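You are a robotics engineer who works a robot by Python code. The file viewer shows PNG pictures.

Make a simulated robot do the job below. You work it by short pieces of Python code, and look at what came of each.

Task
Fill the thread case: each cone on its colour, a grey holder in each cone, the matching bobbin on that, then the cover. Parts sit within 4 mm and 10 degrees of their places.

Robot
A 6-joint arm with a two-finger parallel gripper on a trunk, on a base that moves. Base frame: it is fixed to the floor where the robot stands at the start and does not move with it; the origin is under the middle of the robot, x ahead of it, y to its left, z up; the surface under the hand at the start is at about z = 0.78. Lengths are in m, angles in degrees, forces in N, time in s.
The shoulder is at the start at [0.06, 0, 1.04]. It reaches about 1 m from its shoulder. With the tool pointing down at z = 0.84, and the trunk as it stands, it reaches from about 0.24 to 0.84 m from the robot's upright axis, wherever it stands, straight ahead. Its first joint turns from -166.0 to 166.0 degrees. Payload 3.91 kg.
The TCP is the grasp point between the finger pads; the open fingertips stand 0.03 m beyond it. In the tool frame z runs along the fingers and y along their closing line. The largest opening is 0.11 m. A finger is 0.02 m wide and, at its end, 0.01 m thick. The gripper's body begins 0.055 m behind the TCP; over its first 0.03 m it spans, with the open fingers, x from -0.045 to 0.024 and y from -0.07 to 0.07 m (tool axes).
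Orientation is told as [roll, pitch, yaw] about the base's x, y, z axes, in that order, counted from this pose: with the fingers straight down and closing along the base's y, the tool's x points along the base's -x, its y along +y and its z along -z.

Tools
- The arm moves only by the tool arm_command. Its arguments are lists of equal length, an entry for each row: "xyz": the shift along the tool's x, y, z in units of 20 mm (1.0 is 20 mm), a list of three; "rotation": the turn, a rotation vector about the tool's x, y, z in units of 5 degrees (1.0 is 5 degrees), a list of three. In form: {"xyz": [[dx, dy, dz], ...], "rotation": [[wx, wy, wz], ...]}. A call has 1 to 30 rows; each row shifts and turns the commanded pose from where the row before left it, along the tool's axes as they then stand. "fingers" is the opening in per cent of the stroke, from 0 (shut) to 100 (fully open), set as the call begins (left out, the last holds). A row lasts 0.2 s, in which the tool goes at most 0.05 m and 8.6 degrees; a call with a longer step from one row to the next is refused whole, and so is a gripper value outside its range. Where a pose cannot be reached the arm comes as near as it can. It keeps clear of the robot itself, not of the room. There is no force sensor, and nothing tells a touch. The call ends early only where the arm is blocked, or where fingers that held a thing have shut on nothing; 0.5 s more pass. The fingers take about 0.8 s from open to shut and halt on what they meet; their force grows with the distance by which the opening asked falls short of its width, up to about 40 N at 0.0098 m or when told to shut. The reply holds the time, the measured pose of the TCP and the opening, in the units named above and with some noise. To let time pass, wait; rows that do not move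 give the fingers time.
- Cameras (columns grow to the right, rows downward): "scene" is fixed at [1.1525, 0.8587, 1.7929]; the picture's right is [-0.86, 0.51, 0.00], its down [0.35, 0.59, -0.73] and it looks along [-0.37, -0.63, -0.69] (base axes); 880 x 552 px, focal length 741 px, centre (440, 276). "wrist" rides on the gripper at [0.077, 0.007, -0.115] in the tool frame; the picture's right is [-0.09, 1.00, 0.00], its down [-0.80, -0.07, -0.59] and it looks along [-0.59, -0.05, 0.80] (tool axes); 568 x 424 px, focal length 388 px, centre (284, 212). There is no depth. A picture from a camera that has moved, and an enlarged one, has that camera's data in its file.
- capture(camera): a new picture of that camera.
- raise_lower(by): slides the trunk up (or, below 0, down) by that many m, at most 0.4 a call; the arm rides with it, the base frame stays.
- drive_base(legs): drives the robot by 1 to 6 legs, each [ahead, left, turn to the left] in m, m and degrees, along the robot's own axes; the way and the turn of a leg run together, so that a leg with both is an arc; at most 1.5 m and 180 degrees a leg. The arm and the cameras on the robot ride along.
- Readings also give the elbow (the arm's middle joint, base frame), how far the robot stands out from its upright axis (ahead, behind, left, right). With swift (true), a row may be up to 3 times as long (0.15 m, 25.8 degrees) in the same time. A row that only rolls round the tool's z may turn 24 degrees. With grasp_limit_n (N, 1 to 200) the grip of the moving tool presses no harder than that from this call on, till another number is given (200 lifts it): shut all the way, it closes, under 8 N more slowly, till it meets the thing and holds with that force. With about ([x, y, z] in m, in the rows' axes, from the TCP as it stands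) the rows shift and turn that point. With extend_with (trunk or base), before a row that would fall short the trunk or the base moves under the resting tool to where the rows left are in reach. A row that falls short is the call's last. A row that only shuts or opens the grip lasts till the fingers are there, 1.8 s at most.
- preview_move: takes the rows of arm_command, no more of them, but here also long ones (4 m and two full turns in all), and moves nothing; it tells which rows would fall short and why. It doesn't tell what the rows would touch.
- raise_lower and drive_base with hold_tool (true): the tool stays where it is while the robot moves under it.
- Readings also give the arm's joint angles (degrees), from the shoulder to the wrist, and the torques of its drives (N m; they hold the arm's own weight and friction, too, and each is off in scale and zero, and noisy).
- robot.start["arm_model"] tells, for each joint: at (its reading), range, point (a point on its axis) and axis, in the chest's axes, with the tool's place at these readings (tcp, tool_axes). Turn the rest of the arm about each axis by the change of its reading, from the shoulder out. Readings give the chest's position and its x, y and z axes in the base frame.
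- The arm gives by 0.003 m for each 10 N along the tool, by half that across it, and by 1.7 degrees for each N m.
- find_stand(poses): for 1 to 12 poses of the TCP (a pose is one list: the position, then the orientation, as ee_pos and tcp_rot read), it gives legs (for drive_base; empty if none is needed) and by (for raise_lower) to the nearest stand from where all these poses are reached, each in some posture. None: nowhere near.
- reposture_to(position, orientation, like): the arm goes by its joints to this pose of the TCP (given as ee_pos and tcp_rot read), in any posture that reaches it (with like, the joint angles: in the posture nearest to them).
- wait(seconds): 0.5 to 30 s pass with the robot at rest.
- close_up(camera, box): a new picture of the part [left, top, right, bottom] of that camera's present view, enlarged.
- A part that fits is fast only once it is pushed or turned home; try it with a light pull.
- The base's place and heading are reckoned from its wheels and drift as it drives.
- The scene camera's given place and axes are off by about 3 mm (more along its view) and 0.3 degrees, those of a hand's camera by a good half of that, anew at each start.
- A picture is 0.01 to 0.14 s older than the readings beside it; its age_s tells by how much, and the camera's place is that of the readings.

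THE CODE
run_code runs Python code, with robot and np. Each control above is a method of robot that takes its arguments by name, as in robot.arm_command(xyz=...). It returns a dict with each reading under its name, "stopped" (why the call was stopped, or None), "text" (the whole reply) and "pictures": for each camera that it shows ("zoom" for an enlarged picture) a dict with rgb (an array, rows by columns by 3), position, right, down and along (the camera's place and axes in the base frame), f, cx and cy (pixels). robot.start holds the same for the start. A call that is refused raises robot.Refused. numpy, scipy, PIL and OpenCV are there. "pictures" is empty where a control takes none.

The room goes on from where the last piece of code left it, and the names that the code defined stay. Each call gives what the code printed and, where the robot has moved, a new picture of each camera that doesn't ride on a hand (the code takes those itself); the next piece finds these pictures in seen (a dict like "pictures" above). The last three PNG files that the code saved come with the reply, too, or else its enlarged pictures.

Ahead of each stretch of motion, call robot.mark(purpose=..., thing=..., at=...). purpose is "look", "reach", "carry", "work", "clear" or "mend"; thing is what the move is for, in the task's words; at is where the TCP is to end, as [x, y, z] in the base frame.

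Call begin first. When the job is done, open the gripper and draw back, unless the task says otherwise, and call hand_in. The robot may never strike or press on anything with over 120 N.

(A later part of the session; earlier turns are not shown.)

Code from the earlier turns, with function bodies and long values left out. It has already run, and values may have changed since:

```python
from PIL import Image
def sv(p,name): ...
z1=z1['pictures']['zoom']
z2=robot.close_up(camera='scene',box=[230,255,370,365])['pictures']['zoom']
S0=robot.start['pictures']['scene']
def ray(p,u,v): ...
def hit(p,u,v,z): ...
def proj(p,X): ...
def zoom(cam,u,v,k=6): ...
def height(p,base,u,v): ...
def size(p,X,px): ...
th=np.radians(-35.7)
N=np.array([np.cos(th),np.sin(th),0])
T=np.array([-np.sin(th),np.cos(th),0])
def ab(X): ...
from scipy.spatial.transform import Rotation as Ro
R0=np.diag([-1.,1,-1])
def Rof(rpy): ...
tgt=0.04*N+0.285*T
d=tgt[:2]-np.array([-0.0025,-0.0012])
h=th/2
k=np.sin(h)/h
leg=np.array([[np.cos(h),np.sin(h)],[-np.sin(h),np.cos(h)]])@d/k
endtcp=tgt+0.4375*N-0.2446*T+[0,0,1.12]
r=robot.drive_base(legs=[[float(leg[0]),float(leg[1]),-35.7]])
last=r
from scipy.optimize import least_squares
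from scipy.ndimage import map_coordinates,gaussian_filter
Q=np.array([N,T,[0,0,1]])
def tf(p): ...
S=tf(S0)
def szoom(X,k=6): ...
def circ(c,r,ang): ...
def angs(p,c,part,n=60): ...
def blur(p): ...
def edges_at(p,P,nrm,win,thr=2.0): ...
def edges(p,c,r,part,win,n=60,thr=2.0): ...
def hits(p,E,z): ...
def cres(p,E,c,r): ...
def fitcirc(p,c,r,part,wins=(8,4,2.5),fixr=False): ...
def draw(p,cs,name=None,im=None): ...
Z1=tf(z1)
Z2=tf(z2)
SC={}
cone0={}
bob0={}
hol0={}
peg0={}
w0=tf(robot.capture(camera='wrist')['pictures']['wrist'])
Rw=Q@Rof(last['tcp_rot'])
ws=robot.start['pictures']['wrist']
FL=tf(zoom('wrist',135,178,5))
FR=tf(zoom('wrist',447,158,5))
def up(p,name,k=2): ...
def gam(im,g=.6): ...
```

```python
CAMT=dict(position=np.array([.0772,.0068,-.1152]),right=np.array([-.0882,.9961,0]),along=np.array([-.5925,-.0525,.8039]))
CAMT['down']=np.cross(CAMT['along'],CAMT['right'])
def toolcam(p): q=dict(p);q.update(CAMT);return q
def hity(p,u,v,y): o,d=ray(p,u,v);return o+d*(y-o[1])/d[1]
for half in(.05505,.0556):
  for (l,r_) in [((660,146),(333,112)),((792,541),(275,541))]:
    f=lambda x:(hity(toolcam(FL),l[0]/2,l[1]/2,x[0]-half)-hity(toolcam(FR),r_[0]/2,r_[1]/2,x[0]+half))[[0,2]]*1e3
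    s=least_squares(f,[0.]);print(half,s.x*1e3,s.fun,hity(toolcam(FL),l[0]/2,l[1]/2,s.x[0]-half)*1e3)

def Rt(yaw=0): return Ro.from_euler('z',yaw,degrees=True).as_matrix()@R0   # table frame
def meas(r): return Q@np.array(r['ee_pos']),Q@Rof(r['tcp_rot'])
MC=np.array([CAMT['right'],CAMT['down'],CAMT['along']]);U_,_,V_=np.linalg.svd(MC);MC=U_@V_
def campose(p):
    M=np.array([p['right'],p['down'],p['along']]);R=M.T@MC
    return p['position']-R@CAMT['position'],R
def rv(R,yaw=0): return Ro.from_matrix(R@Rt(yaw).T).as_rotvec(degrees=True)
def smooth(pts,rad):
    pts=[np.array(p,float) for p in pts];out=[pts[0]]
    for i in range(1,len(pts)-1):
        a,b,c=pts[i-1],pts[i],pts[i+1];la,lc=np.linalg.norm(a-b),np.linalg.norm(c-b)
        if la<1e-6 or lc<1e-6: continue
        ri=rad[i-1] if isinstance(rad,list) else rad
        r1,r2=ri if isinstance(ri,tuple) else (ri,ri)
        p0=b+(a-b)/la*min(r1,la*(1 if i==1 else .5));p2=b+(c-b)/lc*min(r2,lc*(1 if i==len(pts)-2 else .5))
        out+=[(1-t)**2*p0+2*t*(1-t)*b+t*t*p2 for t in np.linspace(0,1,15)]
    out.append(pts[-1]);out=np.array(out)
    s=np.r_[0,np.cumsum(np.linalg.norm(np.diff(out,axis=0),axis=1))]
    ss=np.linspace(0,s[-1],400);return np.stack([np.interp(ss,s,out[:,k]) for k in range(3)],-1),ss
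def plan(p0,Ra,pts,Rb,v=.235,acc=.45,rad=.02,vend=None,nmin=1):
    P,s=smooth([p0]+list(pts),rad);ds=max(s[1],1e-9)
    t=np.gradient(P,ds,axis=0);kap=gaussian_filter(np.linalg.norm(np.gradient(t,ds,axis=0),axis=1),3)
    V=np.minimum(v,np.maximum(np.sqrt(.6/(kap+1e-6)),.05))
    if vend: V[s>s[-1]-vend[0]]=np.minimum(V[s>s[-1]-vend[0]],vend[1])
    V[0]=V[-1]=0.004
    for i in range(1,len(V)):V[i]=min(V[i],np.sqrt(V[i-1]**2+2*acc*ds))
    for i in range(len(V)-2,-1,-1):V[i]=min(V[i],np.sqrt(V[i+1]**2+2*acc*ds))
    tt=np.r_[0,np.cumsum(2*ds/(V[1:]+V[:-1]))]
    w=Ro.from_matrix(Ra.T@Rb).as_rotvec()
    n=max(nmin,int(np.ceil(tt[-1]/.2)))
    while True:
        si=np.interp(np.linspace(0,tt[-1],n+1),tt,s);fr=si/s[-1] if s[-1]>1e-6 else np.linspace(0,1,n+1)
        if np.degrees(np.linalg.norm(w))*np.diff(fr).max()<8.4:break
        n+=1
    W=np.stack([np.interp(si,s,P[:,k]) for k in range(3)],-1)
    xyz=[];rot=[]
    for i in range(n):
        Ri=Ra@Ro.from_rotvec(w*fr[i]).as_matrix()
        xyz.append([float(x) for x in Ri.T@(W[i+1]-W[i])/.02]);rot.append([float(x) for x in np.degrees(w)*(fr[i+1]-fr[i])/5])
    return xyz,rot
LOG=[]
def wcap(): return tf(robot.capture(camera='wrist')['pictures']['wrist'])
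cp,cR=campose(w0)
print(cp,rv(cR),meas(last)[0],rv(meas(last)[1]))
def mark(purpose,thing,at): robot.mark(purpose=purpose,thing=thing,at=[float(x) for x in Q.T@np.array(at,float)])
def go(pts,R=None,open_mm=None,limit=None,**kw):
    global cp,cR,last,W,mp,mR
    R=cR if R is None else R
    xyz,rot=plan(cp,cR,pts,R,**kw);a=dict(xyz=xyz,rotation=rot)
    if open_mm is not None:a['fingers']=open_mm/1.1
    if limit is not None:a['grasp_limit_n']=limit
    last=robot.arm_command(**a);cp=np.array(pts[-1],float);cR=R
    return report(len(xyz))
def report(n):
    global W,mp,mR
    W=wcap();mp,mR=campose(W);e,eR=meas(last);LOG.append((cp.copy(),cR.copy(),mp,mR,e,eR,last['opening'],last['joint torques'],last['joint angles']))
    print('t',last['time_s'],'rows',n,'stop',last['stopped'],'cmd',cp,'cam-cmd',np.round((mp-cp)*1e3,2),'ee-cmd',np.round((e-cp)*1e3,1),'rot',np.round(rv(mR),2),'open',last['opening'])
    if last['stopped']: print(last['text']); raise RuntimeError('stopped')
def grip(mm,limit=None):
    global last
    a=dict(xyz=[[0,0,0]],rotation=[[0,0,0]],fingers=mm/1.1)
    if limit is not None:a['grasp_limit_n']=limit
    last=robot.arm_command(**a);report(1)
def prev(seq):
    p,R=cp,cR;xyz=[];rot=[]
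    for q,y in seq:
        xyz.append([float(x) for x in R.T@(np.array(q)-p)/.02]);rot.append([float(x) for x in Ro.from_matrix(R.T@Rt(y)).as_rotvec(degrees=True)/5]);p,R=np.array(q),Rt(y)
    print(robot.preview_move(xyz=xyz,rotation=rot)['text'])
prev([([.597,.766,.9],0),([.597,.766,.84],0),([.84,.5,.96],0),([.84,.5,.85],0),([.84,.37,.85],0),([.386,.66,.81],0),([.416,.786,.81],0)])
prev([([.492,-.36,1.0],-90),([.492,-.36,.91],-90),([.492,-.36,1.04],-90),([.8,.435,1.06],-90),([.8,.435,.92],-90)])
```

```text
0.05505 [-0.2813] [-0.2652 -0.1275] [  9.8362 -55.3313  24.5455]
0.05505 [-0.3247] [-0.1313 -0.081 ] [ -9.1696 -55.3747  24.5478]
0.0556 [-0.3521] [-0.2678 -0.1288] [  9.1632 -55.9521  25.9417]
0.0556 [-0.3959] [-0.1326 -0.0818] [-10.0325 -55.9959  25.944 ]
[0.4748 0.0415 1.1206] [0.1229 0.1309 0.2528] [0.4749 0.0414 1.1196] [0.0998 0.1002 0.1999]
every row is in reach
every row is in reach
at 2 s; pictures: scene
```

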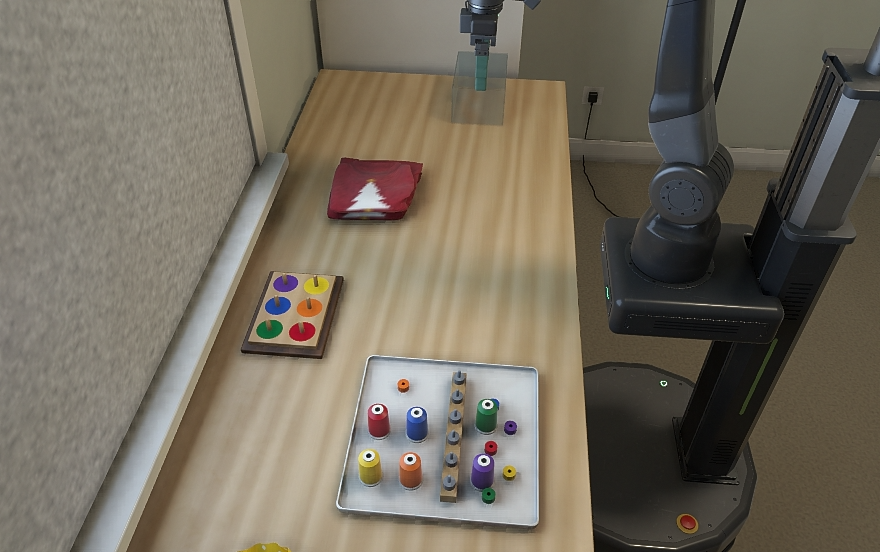

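```python
c=cone0['green']
mark('reach','green cone',[c[0],c[1],.842])
go([[c[0],c[1],.93],[c[0],c[1],.89]],R=Rt(0),open_mm=50,rad=[(.12,.035)])
print(last['text'])
def wzoom(X,k=4): u,v=proj(W,X); return tf(zoom('wrist',u,v,k))
cs=[(c,.0044) for c in cone0.values()]+[(c,.0101) for c in bob0.values()]+[(c,.0095) for c in hol0.values()]
up(draw(W,cs),'a.png')
zz=wzoom(c-[0,0,.01],2.2);up(zz,'b.png')
```

```text
t 6.5 rows 17 stop None cmd [0.4254 0.656  0.89  ] cam-cmd [ 0.94  1.26 -2.81] ee-cmd [ 0.6  0.8 -1.7] rot [-0.08 -0.36  0.29] open 0.0496
time_s: 6.5
ee_pos: [0.7292, 0.2848, 0.8883]
tcp_rot: [-0.1, -0.3, -35.5]
opening: 0.0496
joint angles: [-55.8, 44.4, 0.0, 90.2, -0.4, 45.3, 56.2]
joint torques: [1.04, -29.73, -0.12, -4.64, -0.84, -0.02, 0.02]
elbow: [0.4993, 0.2678, 1.3823]
joints allow a turn about the tool's z of: [110.0, -220.0]
trunk travel left (down, up): [-0.455, 0.085]
robot x, y, heading: [0.2009, 0.2084, -35.3]
stands out: [0.438, 0.28, 0.464, 0.28]
chest position: [0.2014, 0.2102, 1.0403]
chest axes: [[0.815, -0.5795, -0.0006], [0.5795, 0.815, -0.0014], [0.0013, 0.0008, 1.0]]
at 7 s; pictures: scene, a.png, b.png
```

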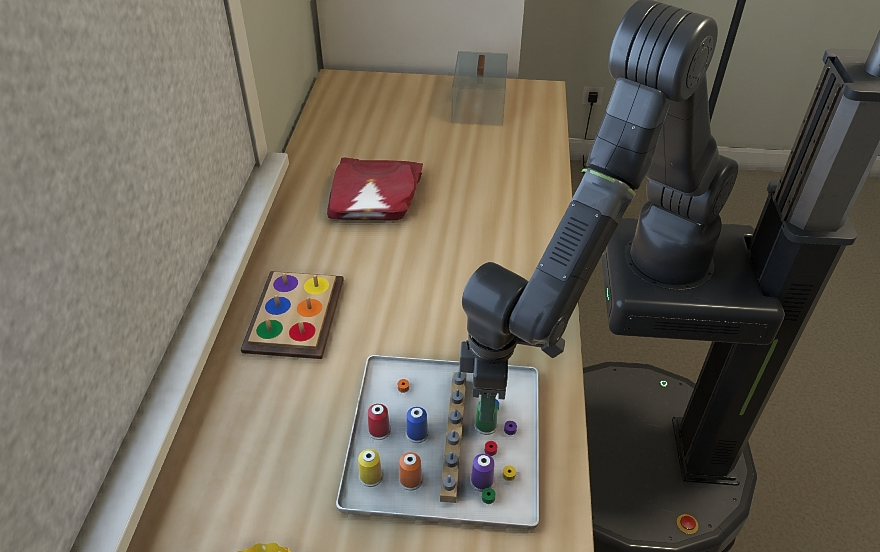

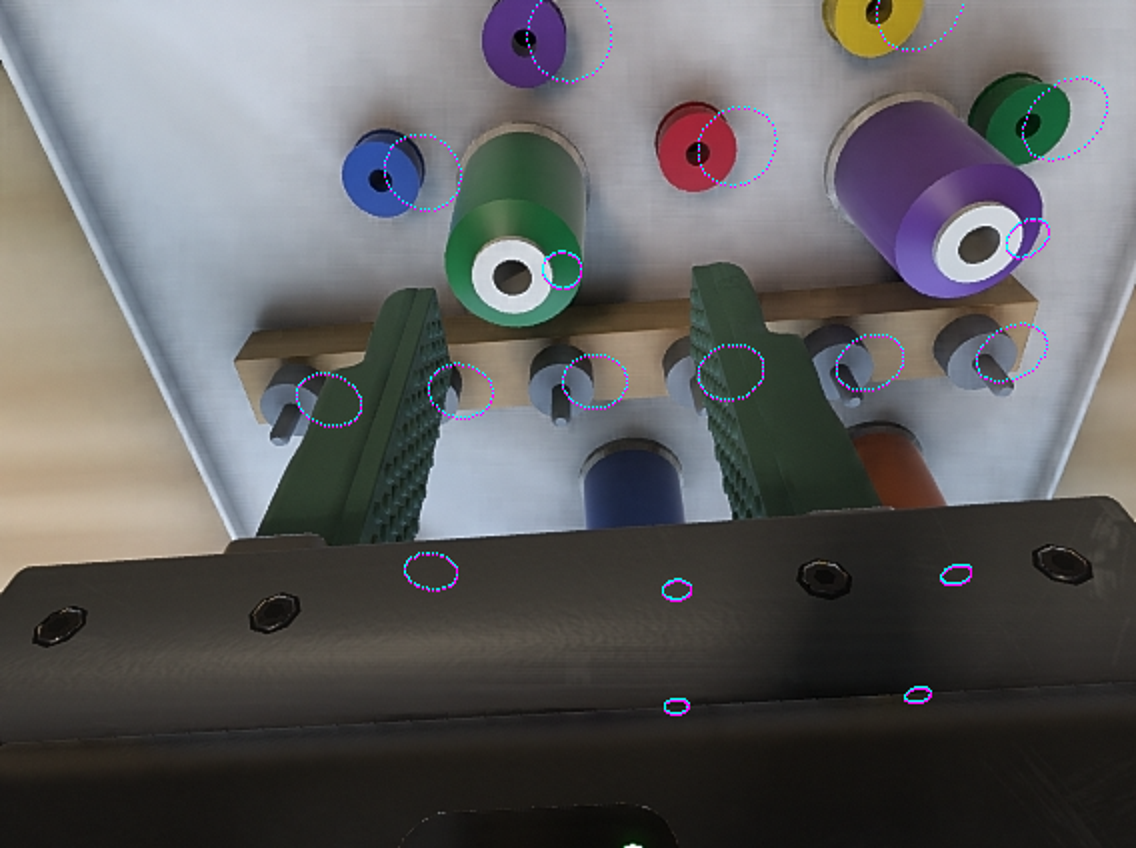

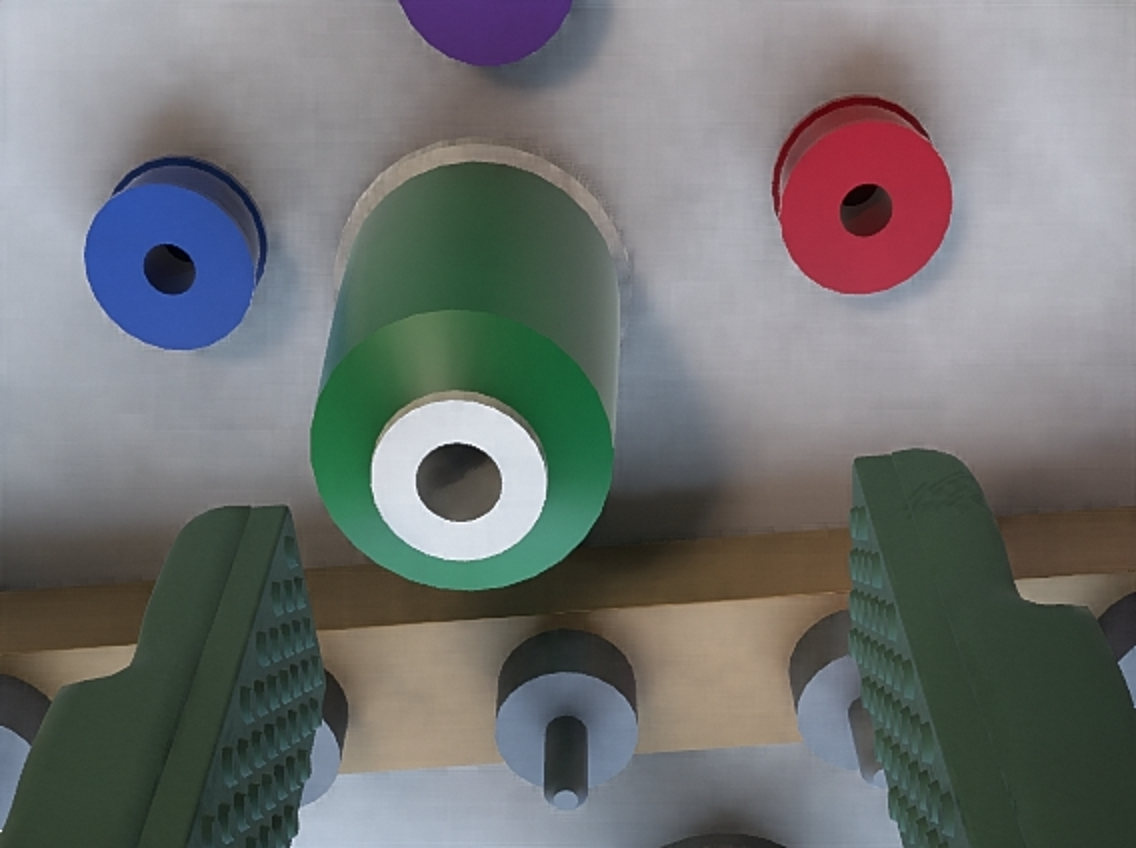

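```python
OBS=[]  # (stop id or 's', name, kind, campos, point at assumed z, r)
def add(sid,name,kind,p,f): OBS.append((sid,name,kind,p['position'].copy(),f[0].copy(),f[1]))
for n in cone0: p=SC['c'+n];add('s','c'+n,'ctop',p,fitcirc(p,cone0[n],.009,'far'))
for n in bob0:
    p=SC['b'+n];add('s','b'+n,'btop',p,fitcirc(p,bob0[n],.0101,'far' if n!='blue' else [(80,195)],fixr=n=='blue'))
for n in hol0: p=SC['h%d'%n];add('s','h%d'%n,'htop',p,fitcirc(p,hol0[n],.0095,[(85,150),(210,275)]))
for n in peg0: p=SC['p'+n];add('s','p'+n,'disc',p,fitcirc(p,peg0[n],.024,[(-160,160)]))
sid=len(LOG)-1
for name,kind,(u,v),z,r,part in [('cgreen','ctop',(512,277),.8405,.009,'far'),('cpurple','ctop',(979,244),.8405,.009,'far'),('bblue','btop',(380,180),.795,.0101,'far'),('bred','btop',(698,153),.795,.0101,'far'),('bgreen','btop',(1028,125),.795,.0101,'far'),('bpurple','btop',(524,42),.795,.0101,'far'),('h2','htop',(561,390),.8115,.0095,[(85,150),(210,275)]),('h5','htop',(986,362),.8115,.0095,[(85,150),(210,275)])]:
    X=hit(W,u/2,v/2,z);p=wzoom(X,5);f=fitcirc(p,X,r,part,wins=(10,5,3));add(sid,name,kind,p,f);print(name,f)
def bundle(pr=True):
    global BA
    names=sorted({o[1] for o in OBS});kinds=sorted({o[2] for o in OBS});sids=sorted({o[0] for o in OBS if o[0]!='s'})
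    x0=[];ix={}
    def P(k,v): ix[k]=slice(len(x0),len(x0)+len(v));x0.extend(v)
    for n in names:P(n,list([o for o in OBS if o[1]==n][-1][4][:2]*1e3))
    for k in kinds:o=[o for o in OBS if o[2]==k][0];P(k,[o[4][2]*1e3,o[5]*1e3])
    P('s',[0]*6);P('w',[0]*3)
    for s in sids:P(s,[0]*6)
    def f(x):
        out=[]
        RR={'s':Ro.from_rotvec(x[ix['s']][3:],degrees=True).as_matrix()}
        for s in sids:RR[s]=Ro.from_rotvec(x[ix[s]][3:]+x[ix['w']],degrees=True).as_matrix()
        for s,n,k,o,X,r in OBS:
            d=RR[s]@(X-o)*1e3;o2=o*1e3+x[ix[s]][:3];z,rr=x[ix[k]];t=(z-o2[2])/d[2]
            sg=.05
            out+=list(((o2+t*d)[:2]-x[ix[n]])/sg)+[(r*1e3*t-rr)/(.06 if s=='s' else .03)]
        out+=list(x[ix['s']]/[15,15,4,.4,.4,1])+list(x[ix['w']]/.2)
        for s in sids:out+=list(x[ix[s]]/[.3,.3,.3,.05,.05,.05])
        return np.array(out)
    s=least_squares(f,x0,loss='soft_l1',f_scale=2);BA={k:s.x[v] for k,v in ix.items()}
    if pr:
        print('rms',np.sqrt(np.mean(s.fun**2)),abs(s.fun).max())
        for k,v in BA.items():print(k,np.round(v,2))
bundle()
FL2=tf(zoom('wrist',215,172,5));FR2=tf(zoom('wrist',357,162,5))
up(gam(FL2['rgb']),'a.png');up(gam(FR2['rgb']),'b.png')
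COV=tf(zoom('scene',480,88));sv(COV,'c.png')
```

```text
cgreen (array([0.4265, 0.6445, 0.8405]), np.float64(0.009088646091401266), np.float64(0.01741161777258325), 60)
cpurple (array([0.4272, 0.7485, 0.8405]), np.float64(0.009069444119168933), np.float64(0.014100543257453309), 60)
bblue (array([0.4171, 0.6072, 0.795 ]), np.float64(0.010285933282976735), np.float64(0.016363864726869244), 60)
bred (array([0.417 , 0.6923, 0.795 ]), np.float64(0.010269717147185031), np.float64(0.01860197116856227), 60)
bgreen (array([0.4168, 0.7771, 0.795 ]), np.float64(0.010325025102650903), np.float64(0.023568908263242247), 54)
bpurple (array([0.3867, 0.6498, 0.795 ]), np.float64(0.010283847247942221), np.float64(0.02308502749319777), 60)
h2 (array([0.4786, 0.6508, 0.8115]), np.float64(0.009679424399354175), np.float64(0.01520223914630494), 60)
h5 (array([0.4773, 0.7733, 0.8115]), np.float64(0.010695654908593262), np.float64(0.06061813793431861), 45)
rms 3.335758398289145 32.72259628159109
bblue [416.54 608.16]
bgreen [416.22 775.95]
borange [570.37 581.63]
bpurple [386.49 650.14]
bred [416.38 692.13]
byellow [386.3  734.04]
cblue [536.08 671.26]
cgreen [426.07 644.8 ]
corange [535.84 756.26]
cpurple [426.77 747.97]
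cred [598.02 671.3 ]
cyellow [597.77 756.3 ]
h0 [476.52 571.38]
h1 [476.4  611.35]
h2 [476.34 651.34]
h3 [476.21 691.38]
h4 [476.1  731.35]
h5 [475.57 771.44]
pblue [ 435.77 1366.32]
pgreen [ 435.77 1366.32]
porange [ 435.77 1366.32]
ppurple [ 435.77 1366.32]
pred [ 435.77 1366.32]
pyellow [ 435.77 1366.32]
btop [797.8   10.14]
ctop [842.     9.02]
disc [1790.52   -0.  ]
htop [815.31   9.52]
s [ 0.93 -3.55 -2.38 -0.41  0.12  0.14]
w [ 0.05 -0.08  0.01]
0 [-0.    0.    0.01  0.   -0.    0.  ]
at 7 s; pictures: a.png, b.png, c.png
```

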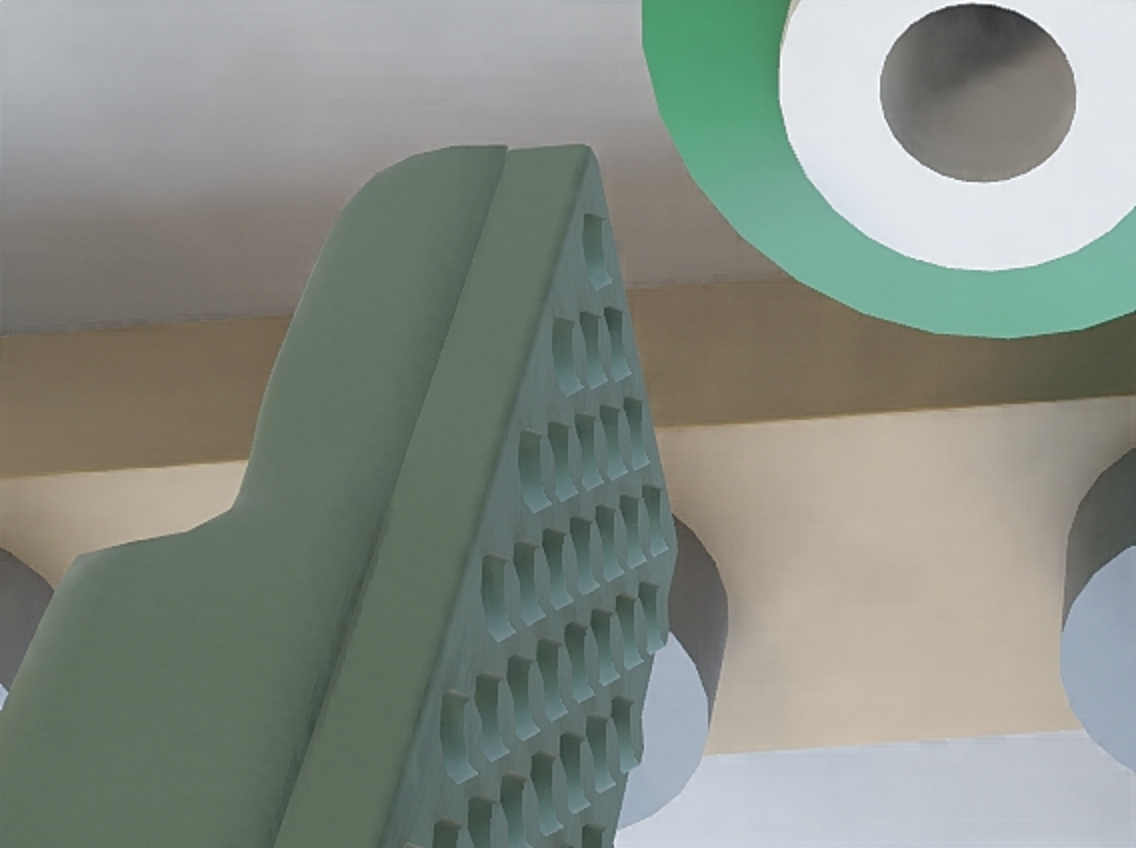

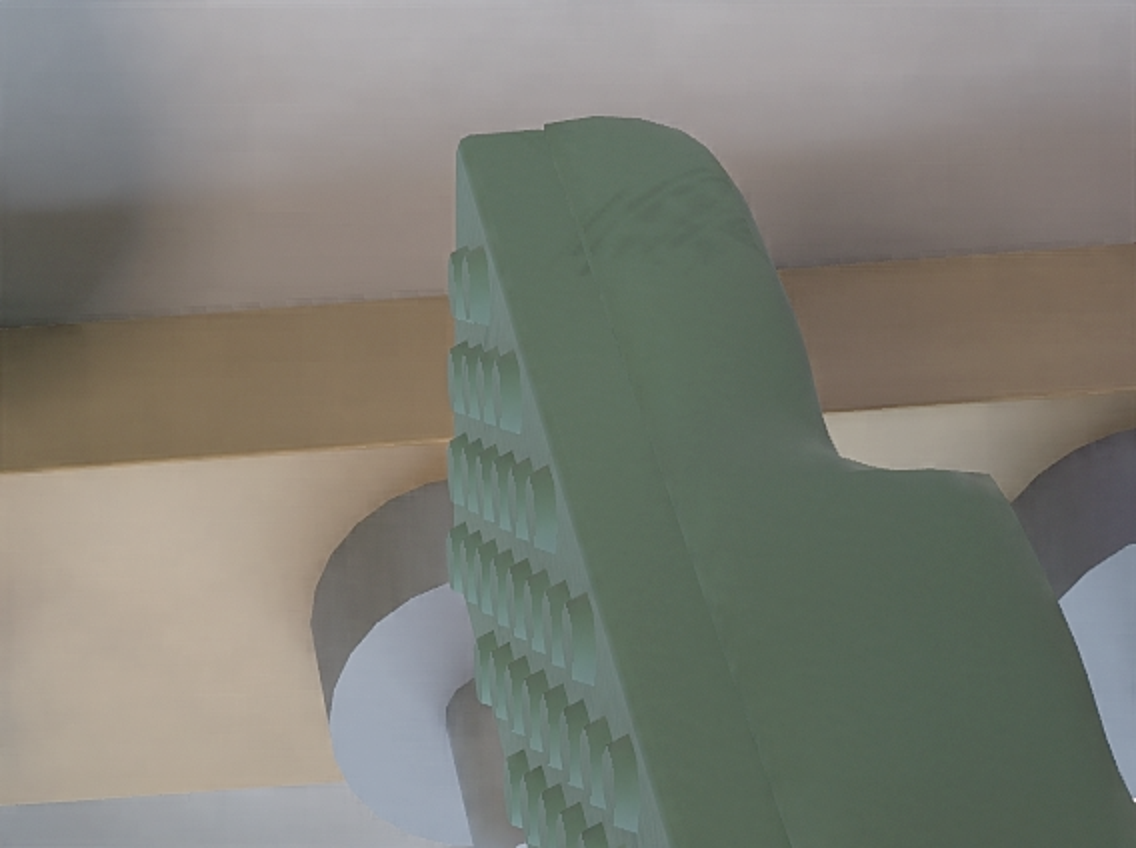

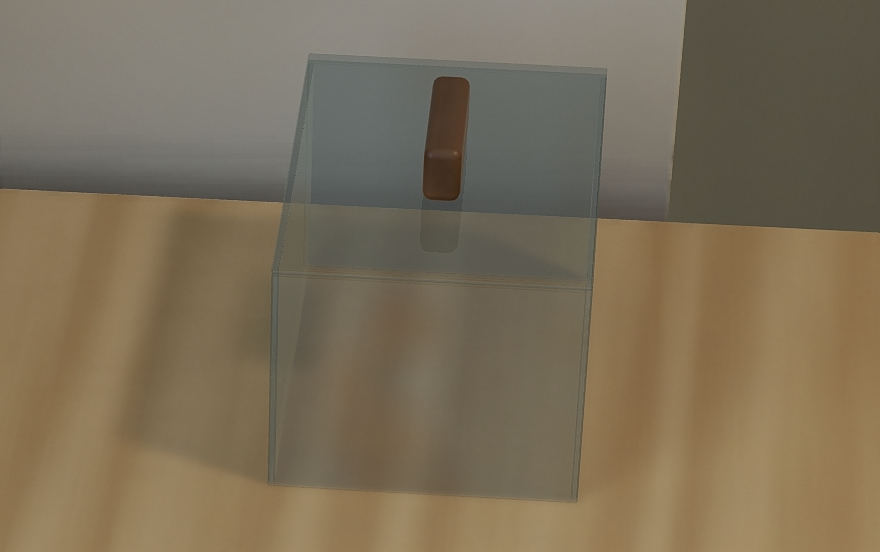

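```python
OBS[:]=[o for o in OBS if not(o[0]==0 and o[1]=='h5')]
import inspect
def bundle(pr=True):
    global BA
    names=sorted({o[1] for o in OBS});kinds=sorted({o[2] for o in OBS});sids=sorted({o[0] for o in OBS if o[0]!='s'})
    x0=[];ix={}
    def P(k,v): ix[k]=slice(len(x0),len(x0)+len(v));x0.extend(v)
    for n in names:P(n,list([o for o in OBS if o[1]==n][-1][4][:2]*1e3))
    for k in kinds:o=[o for o in OBS if o[2]==k][0];P(k,[o[4][2]*1e3,o[5]*1e3])
    P('s',[0]*6);P('w',[0]*3)
    for s in sids:P(s,[0]*6)
    def f(x):
        out=[]
        RR={'s':Ro.from_rotvec(x[ix['s']][3:],degrees=True).as_matrix()}
        for s in sids:RR[s]=Ro.from_rotvec(x[ix[s]][3:]+x[ix['w']],degrees=True).as_matrix()
        for s,n,k,o,X,r in OBS:
            d=RR[s]@(X-o)*1e3;o2=o*1e3+x[ix[s]][:3];z,rr=x[ix[k]];t=(z-o2[2])/d[2]
            out+=list(((o2+t*d)[:2]-x[ix[n]])/.05/t)+[(r*1e3-rr/t)/(.06 if s=='s' else .03)]
        out+=list(x[ix['s']]/[15,15,4,.4,.4,1])+list(x[ix['w']]/.2)
        for s in sids:out+=list(x[ix[s]]/[.3,.3,.3,.05,.05,.05])
        for k in kinds:out.append((x[ix[k]][0]-x0[ix[k]][0]-2)/5)
        return np.array(out)
    s=least_squares(f,x0,loss='soft_l1',f_scale=2);BA={k:s.x[v] for k,v in ix.items()}
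    print('rms',np.sqrt(np.mean(s.fun**2)),abs(s.fun).max(),OBS[min(abs(s.fun).argmax()//3,len(OBS)-1)][:2])
    if pr: print({k:np.round(v,2).tolist() for k,v in BA.items()})
bundle()
def f(x):
    X=x[:2]/1e3;o=[]
    for p,(u,v),y in[(FL,(660,146),-55-x[3]),(FR,(333,112),55+x[3]),(FL2,(593,146),-24.9-x[3]),(FR2,(459,136),24.9+x[3])]:
        o+=list(proj(toolcam(p),[X[0],(y+x[2])/1e3,X[1]])-[u/2,v/2])
    return o
s=least_squares(f,[9,27,0,.5]);print(s.x,s.fun)
print(hit(toolcam(FL),396,270.5,s.x[1]/1e3),hit(toolcam(FR),137.5,270.5,s.x[1]/1e3))
```

```text
rms 0.34363454146652733 1.9701283867377128 (0, 'bgreen')
{'bblue': [416.11, 608.32], 'bgreen': [415.92, 776.2], 'borange': [570.1, 581.72], 'bpurple': [386.07, 650.31], 'bred': [416.02, 692.31], 'byellow': [385.96, 734.25], 'cblue': [535.93, 671.3], 'cgreen': [425.72, 644.92], 'corange': [535.81, 756.3], 'cpurple': [426.51, 748.11], 'cred': [597.95, 671.3], 'cyellow': [597.84, 756.29], 'h0': [476.14, 571.38], 'h1': [476.07, 611.33], 'h2': [476.04, 651.39], 'h3': [475.99, 691.37], 'h4': [475.93, 731.36], 'h5': [475.85, 771.37], 'pblue': [827.98, 422.46], 'pgreen': [827.9, 482.75], 'porange': [767.65, 422.51], 'ppurple': [828.06, 362.19], 'pred': [767.57, 482.77], 'pyellow': [767.75, 362.22], 'btop': [797.49, 10.15], 'ctop': [841.82, 9.02], 'disc': [800.0, 23.89], 'htop': [814.88, 9.5], 's': [2.23, -4.5, 0.46, -0.28, 0.16, 0.07], 'w': [0.1, 0.03, 0.0], 0: [-0.0, 0.0, -0.01, 0.01, 0.0, 0.0]}
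[ 9.0428 26.5246 -0.3551  0.8087] [-0.0356 -1.8068  0.2626  1.9663 -0.2326 -1.5247 -0.0021  1.2694]
[-0.0104 -0.0563  0.0265] [-0.0102  0.0554  0.0265]
at 7 s; pictures: none, as the robot has not moved
```

```python
TIP=np.array([-.0006,-.00036,.0267])   # middle of the fingertips as the wrist camera sees it (tool frame)
def tip(): return mp+mR@TIP
def cmd_for(tipgoal,Rnew=None):
    # commanded TCP that brings the fingertips' middle to tipgoal, from the present error
    Rn=mR if Rnew is None else Rnew@cR.T@mR
    return cp+(np.array(tipgoal)-Rn@TIP-mp)
def pos(n,k): return np.r_[BA[n],BA[k][0]]/1e3
c=pos('cgreen','ctop')
Rn=Ro.from_rotvec([0.05,0.25,-0.2],degrees=True).as_matrix()@cR
g=cmd_for(c-[0,0,.024],Rn)
mark('reach','green cone',g)
go([[g[0],g[1],cp[2]-.01],g],R=Rn,rad=.01)
p=wzoom(c,5);f=fitcirc(p,c,.009,'far',wins=(14,6,3));print(f,tip());add(len(LOG)-1,'cgreen','ctop',p,f)
for n in('bblue','bred','bpurple'):
    X=pos(n,'btop');p=wzoom(X,5);f=fitcirc(p,X,.01015,'far',wins=(14,6,3));print(n,X,f)
up(draw(W,[(pos(n,'btop'),.01015) for n in('bblue','bred','bpurple','byellow')]+[(c,.009)]),'a.png')
```

```text
t 7.6 rows 4 stop None cmd [0.4241 0.644  0.8473] cam-cmd [ 0.43  0.98 -0.45] ee-cmd [0.7 0.6 0.2] rot [-0.31  0.28 -0.38] open 0.0496
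(array([0.4265, 0.644 , 0.8418]), np.float64(0.009052035649733663), np.float64(0.012867213618436915), 60) [0.425  0.6445 0.8202]
bblue [0.4161 0.6083 0.7975] (array([0.4166, 0.6071, 0.7975]), np.float64(0.01020428868401044), np.float64(0.02394772847561389), 48)
bred [0.416  0.6923 0.7975] (array([0.4167, 0.6915, 0.7975]), np.float64(0.01018968207498836), np.float64(0.021542124700835857), 60)
bpurple [0.3861 0.6503 0.7975] (array([0.3866, 0.6494, 0.7975]), np.float64(0.010195820391757806), np.float64(0.024950573674064995), 60)
at 8 s; pictures: scene, a.png
```

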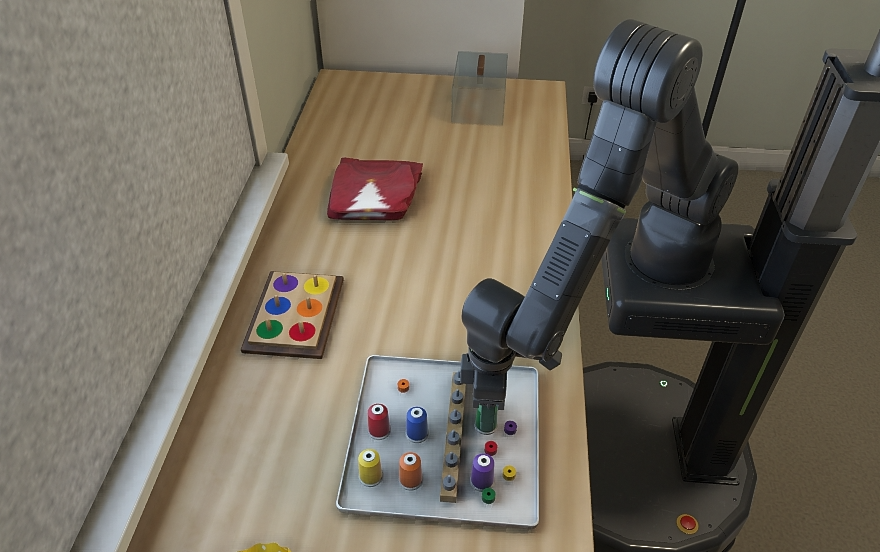

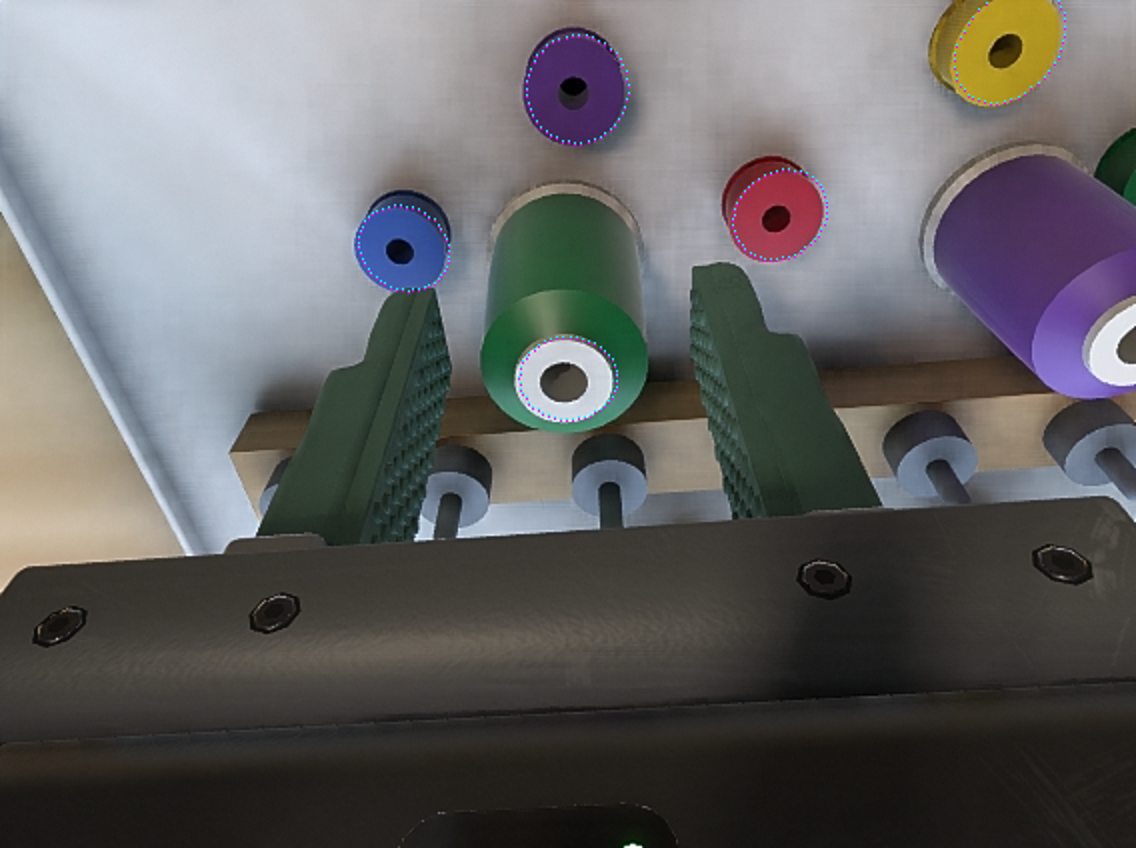

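```python
def bundle(pr=True):
    global BA
    names=sorted({o[1] for o in OBS});kinds=sorted({o[2] for o in OBS});sids=sorted({o[0] for o in OBS if o[0]!='s'})
    x0=[];ix={}
    def P(k,v): ix[k]=slice(len(x0),len(x0)+len(v));x0.extend(v)
    for n in names:P(n,list([o for o in OBS if o[1]==n][-1][4][:2]*1e3))
    for k in kinds:o=[o for o in OBS if o[2]==k][0];P(k,[o[4][2]*1e3,o[5]*1e3])
    P('s',[0]*6);P('w',[0]*3)
    for s in sids:P(s,[0]*6)
    x0=np.array(x0,float)
    iS=np.array([ix[o[0]].start for o in OBS])[:,None];iN=np.array([ix[o[1]].start for o in OBS])[:,None];iK=np.array([ix[o[2]].start for o in OBS])
    isw=np.array([o[0]!='s' for o in OBS]);O=np.array([o[3] for o in OBS])*1e3;D=np.array([o[4] for o in OBS])*1e3-O;rr=np.array([o[5] for o in OBS])*1e3
    kz=np.array([ix[k].start for k in kinds]);s0=ix[sids[0]].start
    def f(x):
        d=Ro.from_rotvec(x[iS+[3,4,5]]+isw[:,None]*x[ix['w']],degrees=True).apply(D);o2=O+x[iS+[0,1,2]];t=(x[iK]-o2[:,2])/d[:,2]
        e=np.c_[((o2+t[:,None]*d)[:,:2]-x[iN+[0,1]])/.05/t[:,None],(rr-x[iK+1]/t)/np.where(isw,.03,.06)]
        return np.r_[e.ravel(),x[ix['s']]/[15,15,4,.4,.4,1],x[ix['w']]/.15,(x[s0:].reshape(-1,6)/[.6,.6,.6,.17,.17,.17]).ravel(),(x[kz]-x0[kz]-1)/6]
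    s=least_squares(f,x0,loss='soft_l1',f_scale=2);BA={k:s.x[v] for k,v in ix.items()}
    print('rms',np.sqrt(np.mean(s.fun**2)).round(2),abs(s.fun).max().round(1),OBS[min(abs(s.fun).argmax()//3,len(OBS)-1)][:2])
    if pr: print({k:np.round(v,2).tolist() for k,v in BA.items()})
sid=len(LOG)-1
HP=[(80,150),(210,280)]
for n,k,part in[('bblue','btop',[(-60,120)]),('bred','btop','far'),('bpurple','btop','far'),('byellow','btop','far'),('h2','htop',HP),('h4','htop',HP)]:
    X=pos(n,k)+[.0006,-.0009,0];p=wzoom(X,5);f=fitcirc(p,X,BA[k][1]/1e3,part,wins=(8,5,3));print(n,f)
    if n!='bblue':add(sid,n,k,p,f)
bundle()
CZ=wzoom(c-[0,0,.025],2.8);up(CZ,'a.png')
grip(0,20)
CZ2=wzoom(c-[0,0,.025],2.8);up(CZ2,'b.png')
```

```text
bblue (array([0.4166, 0.6072, 0.7975]), np.float64(0.010211574561029712), np.float64(0.02328114829932334), 58)
bred (array([0.4167, 0.6915, 0.7975]), np.float64(0.010190018060896412), np.float64(0.020147007652811418), 60)
bpurple (array([0.3866, 0.6494, 0.7975]), np.float64(0.010194847933549413), np.float64(0.02422456383508083), 60)
byellow (array([0.3867, 0.7336, 0.7975]), np.float64(0.010190616720583317), np.float64(0.020795210009129546), 54)
h2 (array([0.477 , 0.6503, 0.8149]), np.float64(0.0095449193896697), np.float64(0.02047635808212489), 60)
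h4 (array([0.4769, 0.7305, 0.8149]), np.float64(0.009566632814369674), np.float64(0.02555644359734672), 60)
rms 0.35 1.8 (0, 'bgreen')
{'bblue': [416.08, 608.07], 'bgreen': [416.11, 775.85], 'borange': [569.93, 581.31], 'bpurple': [386.11, 650.08], 'bred': [416.1, 692.02], 'byellow': [386.11, 733.95], 'cblue': [535.91, 670.87], 'cgreen': [425.74, 644.64], 'corange': [535.91, 755.81], 'cpurple': [426.66, 747.76], 'cred': [597.89, 670.79], 'cyellow': [597.89, 755.73], 'h0': [476.02, 571.06], 'h1': [476.0, 610.99], 'h2': [476.04, 651.03], 'h3': [476.03, 690.98], 'h4': [476.01, 730.94], 'h5': [476.0, 770.93], 'pblue': [827.94, 420.57], 'pgreen': [827.94, 480.9], 'porange': [767.57, 420.69], 'ppurple': [827.94, 360.26], 'pred': [767.58, 480.99], 'pyellow': [767.59, 360.37], 'btop': [797.85, 10.15], 'ctop': [842.16, 9.01], 'disc': [799.0, 23.9], 'htop': [815.2, 9.5], 's': [3.37, -5.3, 0.25, -0.28, 0.17, -0.01], 'w': [0.07, 0.03, 0.01], 0: [0.12, -0.15, 0.25, 0.02, 0.02, -0.08], 1: [-0.12, 0.16, -0.32, 0.07, 0.03, 0.09]}
t 9.2 rows 1 stop None cmd [0.4241 0.644  0.8473] cam-cmd [0.08 1.14 0.24] ee-cmd [0.9 0.  1.5] rot [-0.12  0.04 -0.27] open 0.0327
at 9 s; pictures: scene, a.png, b.png
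```

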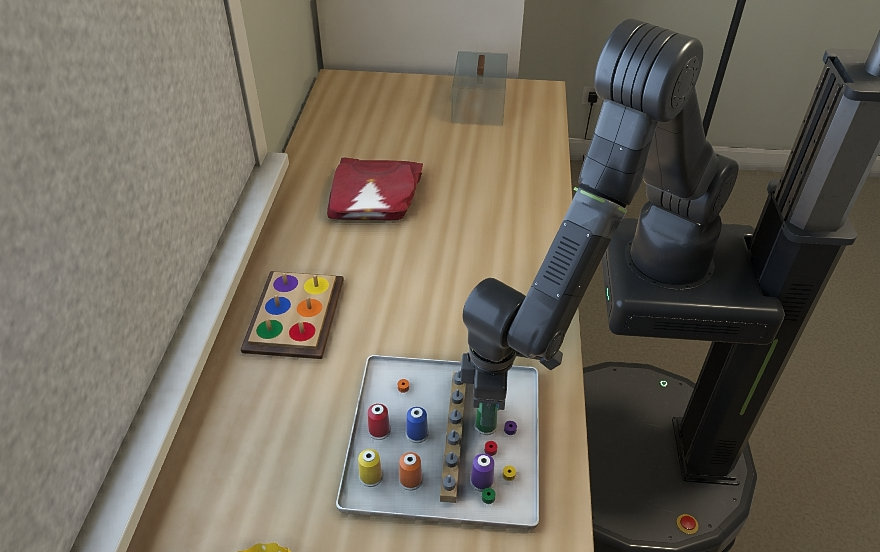

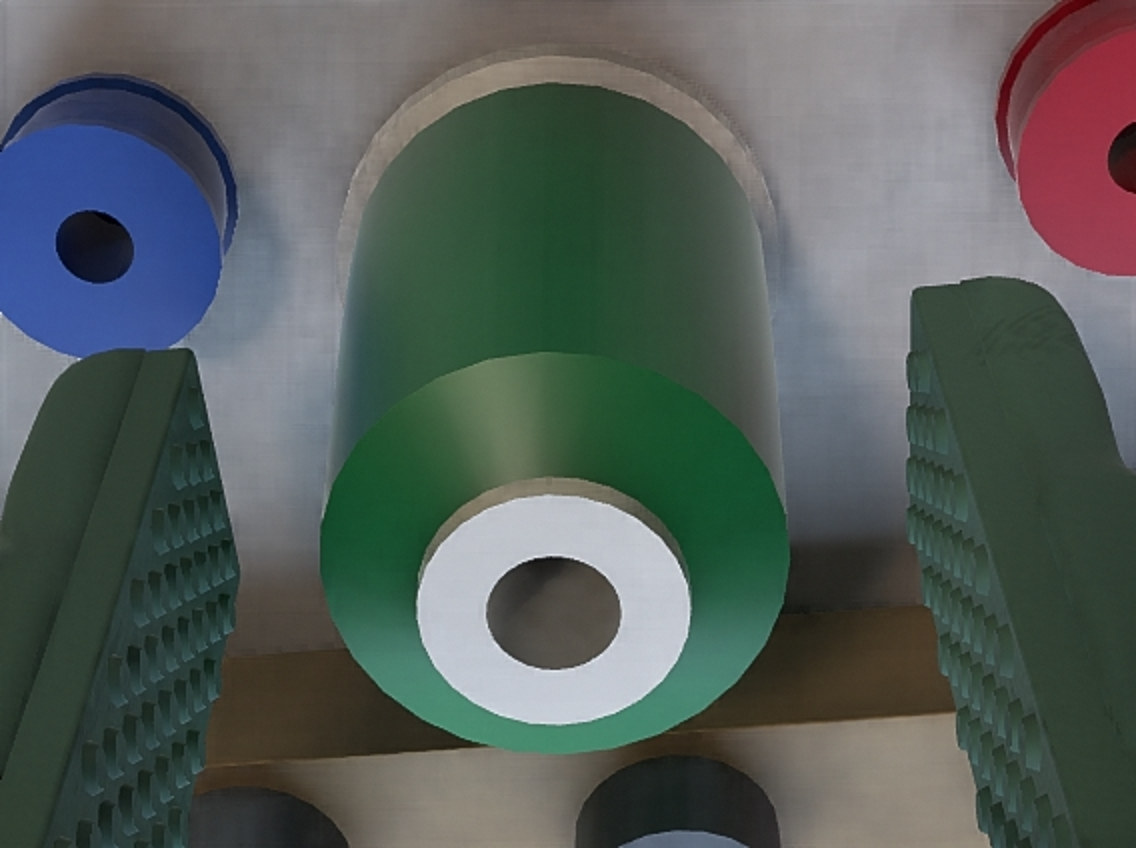

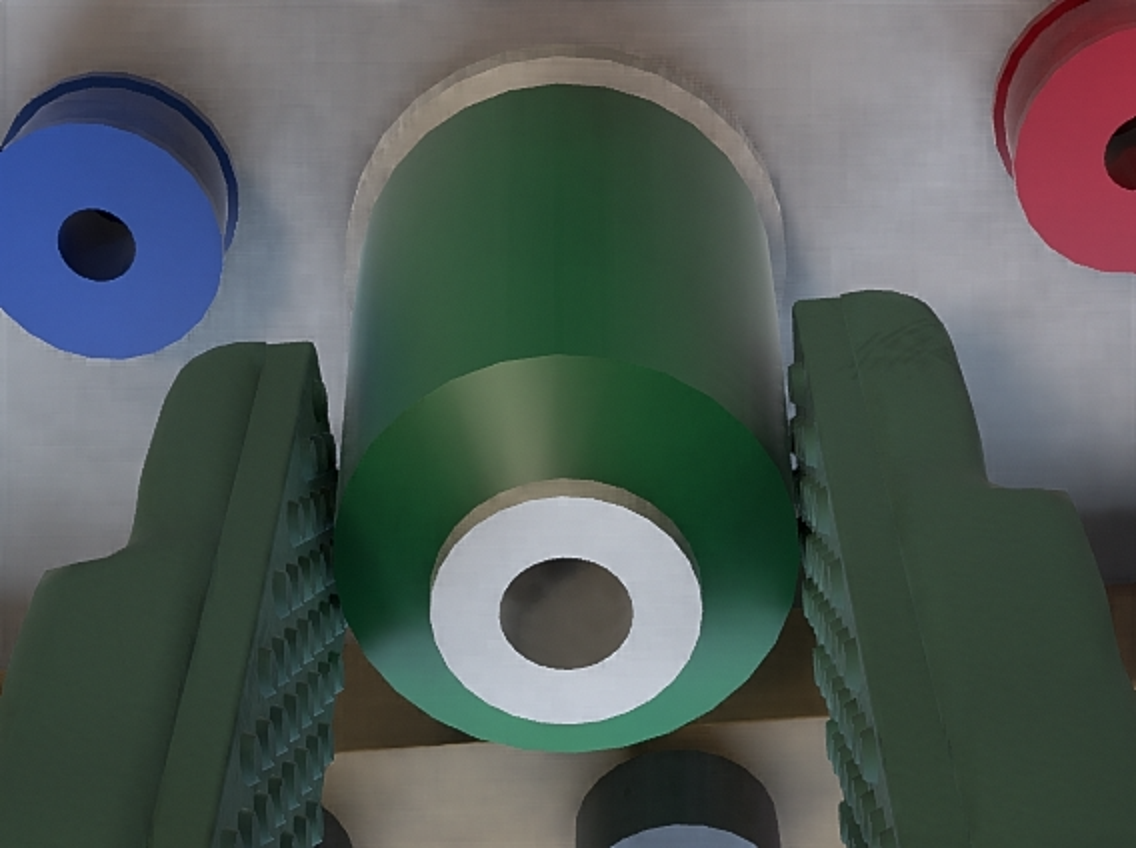

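```python
def corr(p,x):
    q=dict(p);R=Ro.from_rotvec(x[3:],degrees=True).as_matrix();q['position']=p['position']+np.array(x[:3])/1e3
    for k in('right','down','along'):q[k]=R@p[k]
    return q
def cw(p,sid): return corr(p,BA[sid]+np.r_[0,0,0,BA['w']])
p=cw(CZ,1);c=pos('cgreen','ctop')
def fitrz(p,c,r,dz,part,wins=(6,4,2.5)):
    for w in wins:
        E=edges(p,c+[0,0,dz],r,part,w,thr=1)
        s=least_squares(lambda x:cres(p,E,c+[0,0,x[1]/1e3],x[0]/1e3),[r*1e3,dz*1e3],loss='cauchy',f_scale=.1);r,dz=s.x/1e3
    return r,dz,np.median(abs(s.fun)),len(E)
L=[]
for r,dz,part in[(.0044,0,'full'),(.009,0,'full'),(.016,-.0065,'full'),(.0172,-.0535,'near'),(.0188,-.0535,'near')]:
    f=fitrz(p,c,r,dz,part);print(np.round(f,5));L.append((c+[0,0,f[1]],f[0]))
up(draw(p,L+[(c-[0,0,.056],L[-1][1])]),'a.png')
# case estimate, assuming a 60 mm pitch
o=S['position']*1e3+BA['s'][:3];k=60/60.33
PEG={n:(o+(np.r_[BA['p'+n],BA['disc'][0]]-o)*k)/1e3 for n in peg0};print(PEG)
g=np.r_[cp[:2]+PEG['green'][:2]-c[:2],cp[2]+.066]
mark('carry','green cone',g-[0,0,.047])
go([cp+[0,0,.085],g+[0,0,.02],g],rad=[(.035,.05),(.06,.018)])
up(draw(W,[(x,.0238) for x in PEG.values()]+[(x+[0,0,.025],.004) for x in PEG.values()]),'b.png')
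print(last['text'])
```

```text
[ 0.0044  0.      0.0143 60.    ]
[ 0.009  -0.      0.0172 59.    ]
[ 0.0159 -0.006   0.0273 59.    ]
[ 0.0174 -0.051   0.0331 58.    ]
[ 0.0191 -0.0524  0.0404 54.    ]
{'purple': array([0.8258, 0.3658, 0.8044]), 'yellow': array([0.7658, 0.3659, 0.8044]), 'blue': array([0.8258, 0.4257, 0.8044]), 'orange': array([0.7658, 0.4259, 0.8044]), 'green': array([0.8258, 0.4857, 0.8044]), 'red': array([0.7658, 0.4858, 0.8044])}
t 13.2 rows 15 stop None cmd [0.8242 0.4851 0.9133] cam-cmd [ 1.49 -1.17 -1.92] ee-cmd [ 1.5 -0.4 -0.4] rot [-0.13  0.09 -0.32] open 0.0327
time_s: 13.2
ee_pos: [0.9534, -0.0882, 0.9129]
tcp_rot: [-0.1, 0.2, -36.1]
opening: 0.0327
joint angles: [-19.9, 72.9, 0.0, 24.2, 0.0, 82.9, 20.5]
joint torques: [0.26, -45.49, 0.23, -8.02, -1.14, -0.01, 0.13]
elbow: [0.6302, 0.0715, 1.2149]
joints allow a turn about the tool's z of: [150.0, -190.0]
trunk travel left (down, up): [-0.455, 0.085]
robot x, y, heading: [0.2009, 0.2084, -35.3]
stands out: [0.834, 0.28, 0.302, 0.28]
chest position: [0.2016, 0.209, 1.0387]
chest axes: [[0.815, -0.5795, -0.0022], [0.5795, 0.815, -0.0009], [0.0023, -0.0005, 1.0]]
at 13 s; pictures: scene, a.png, b.png
```

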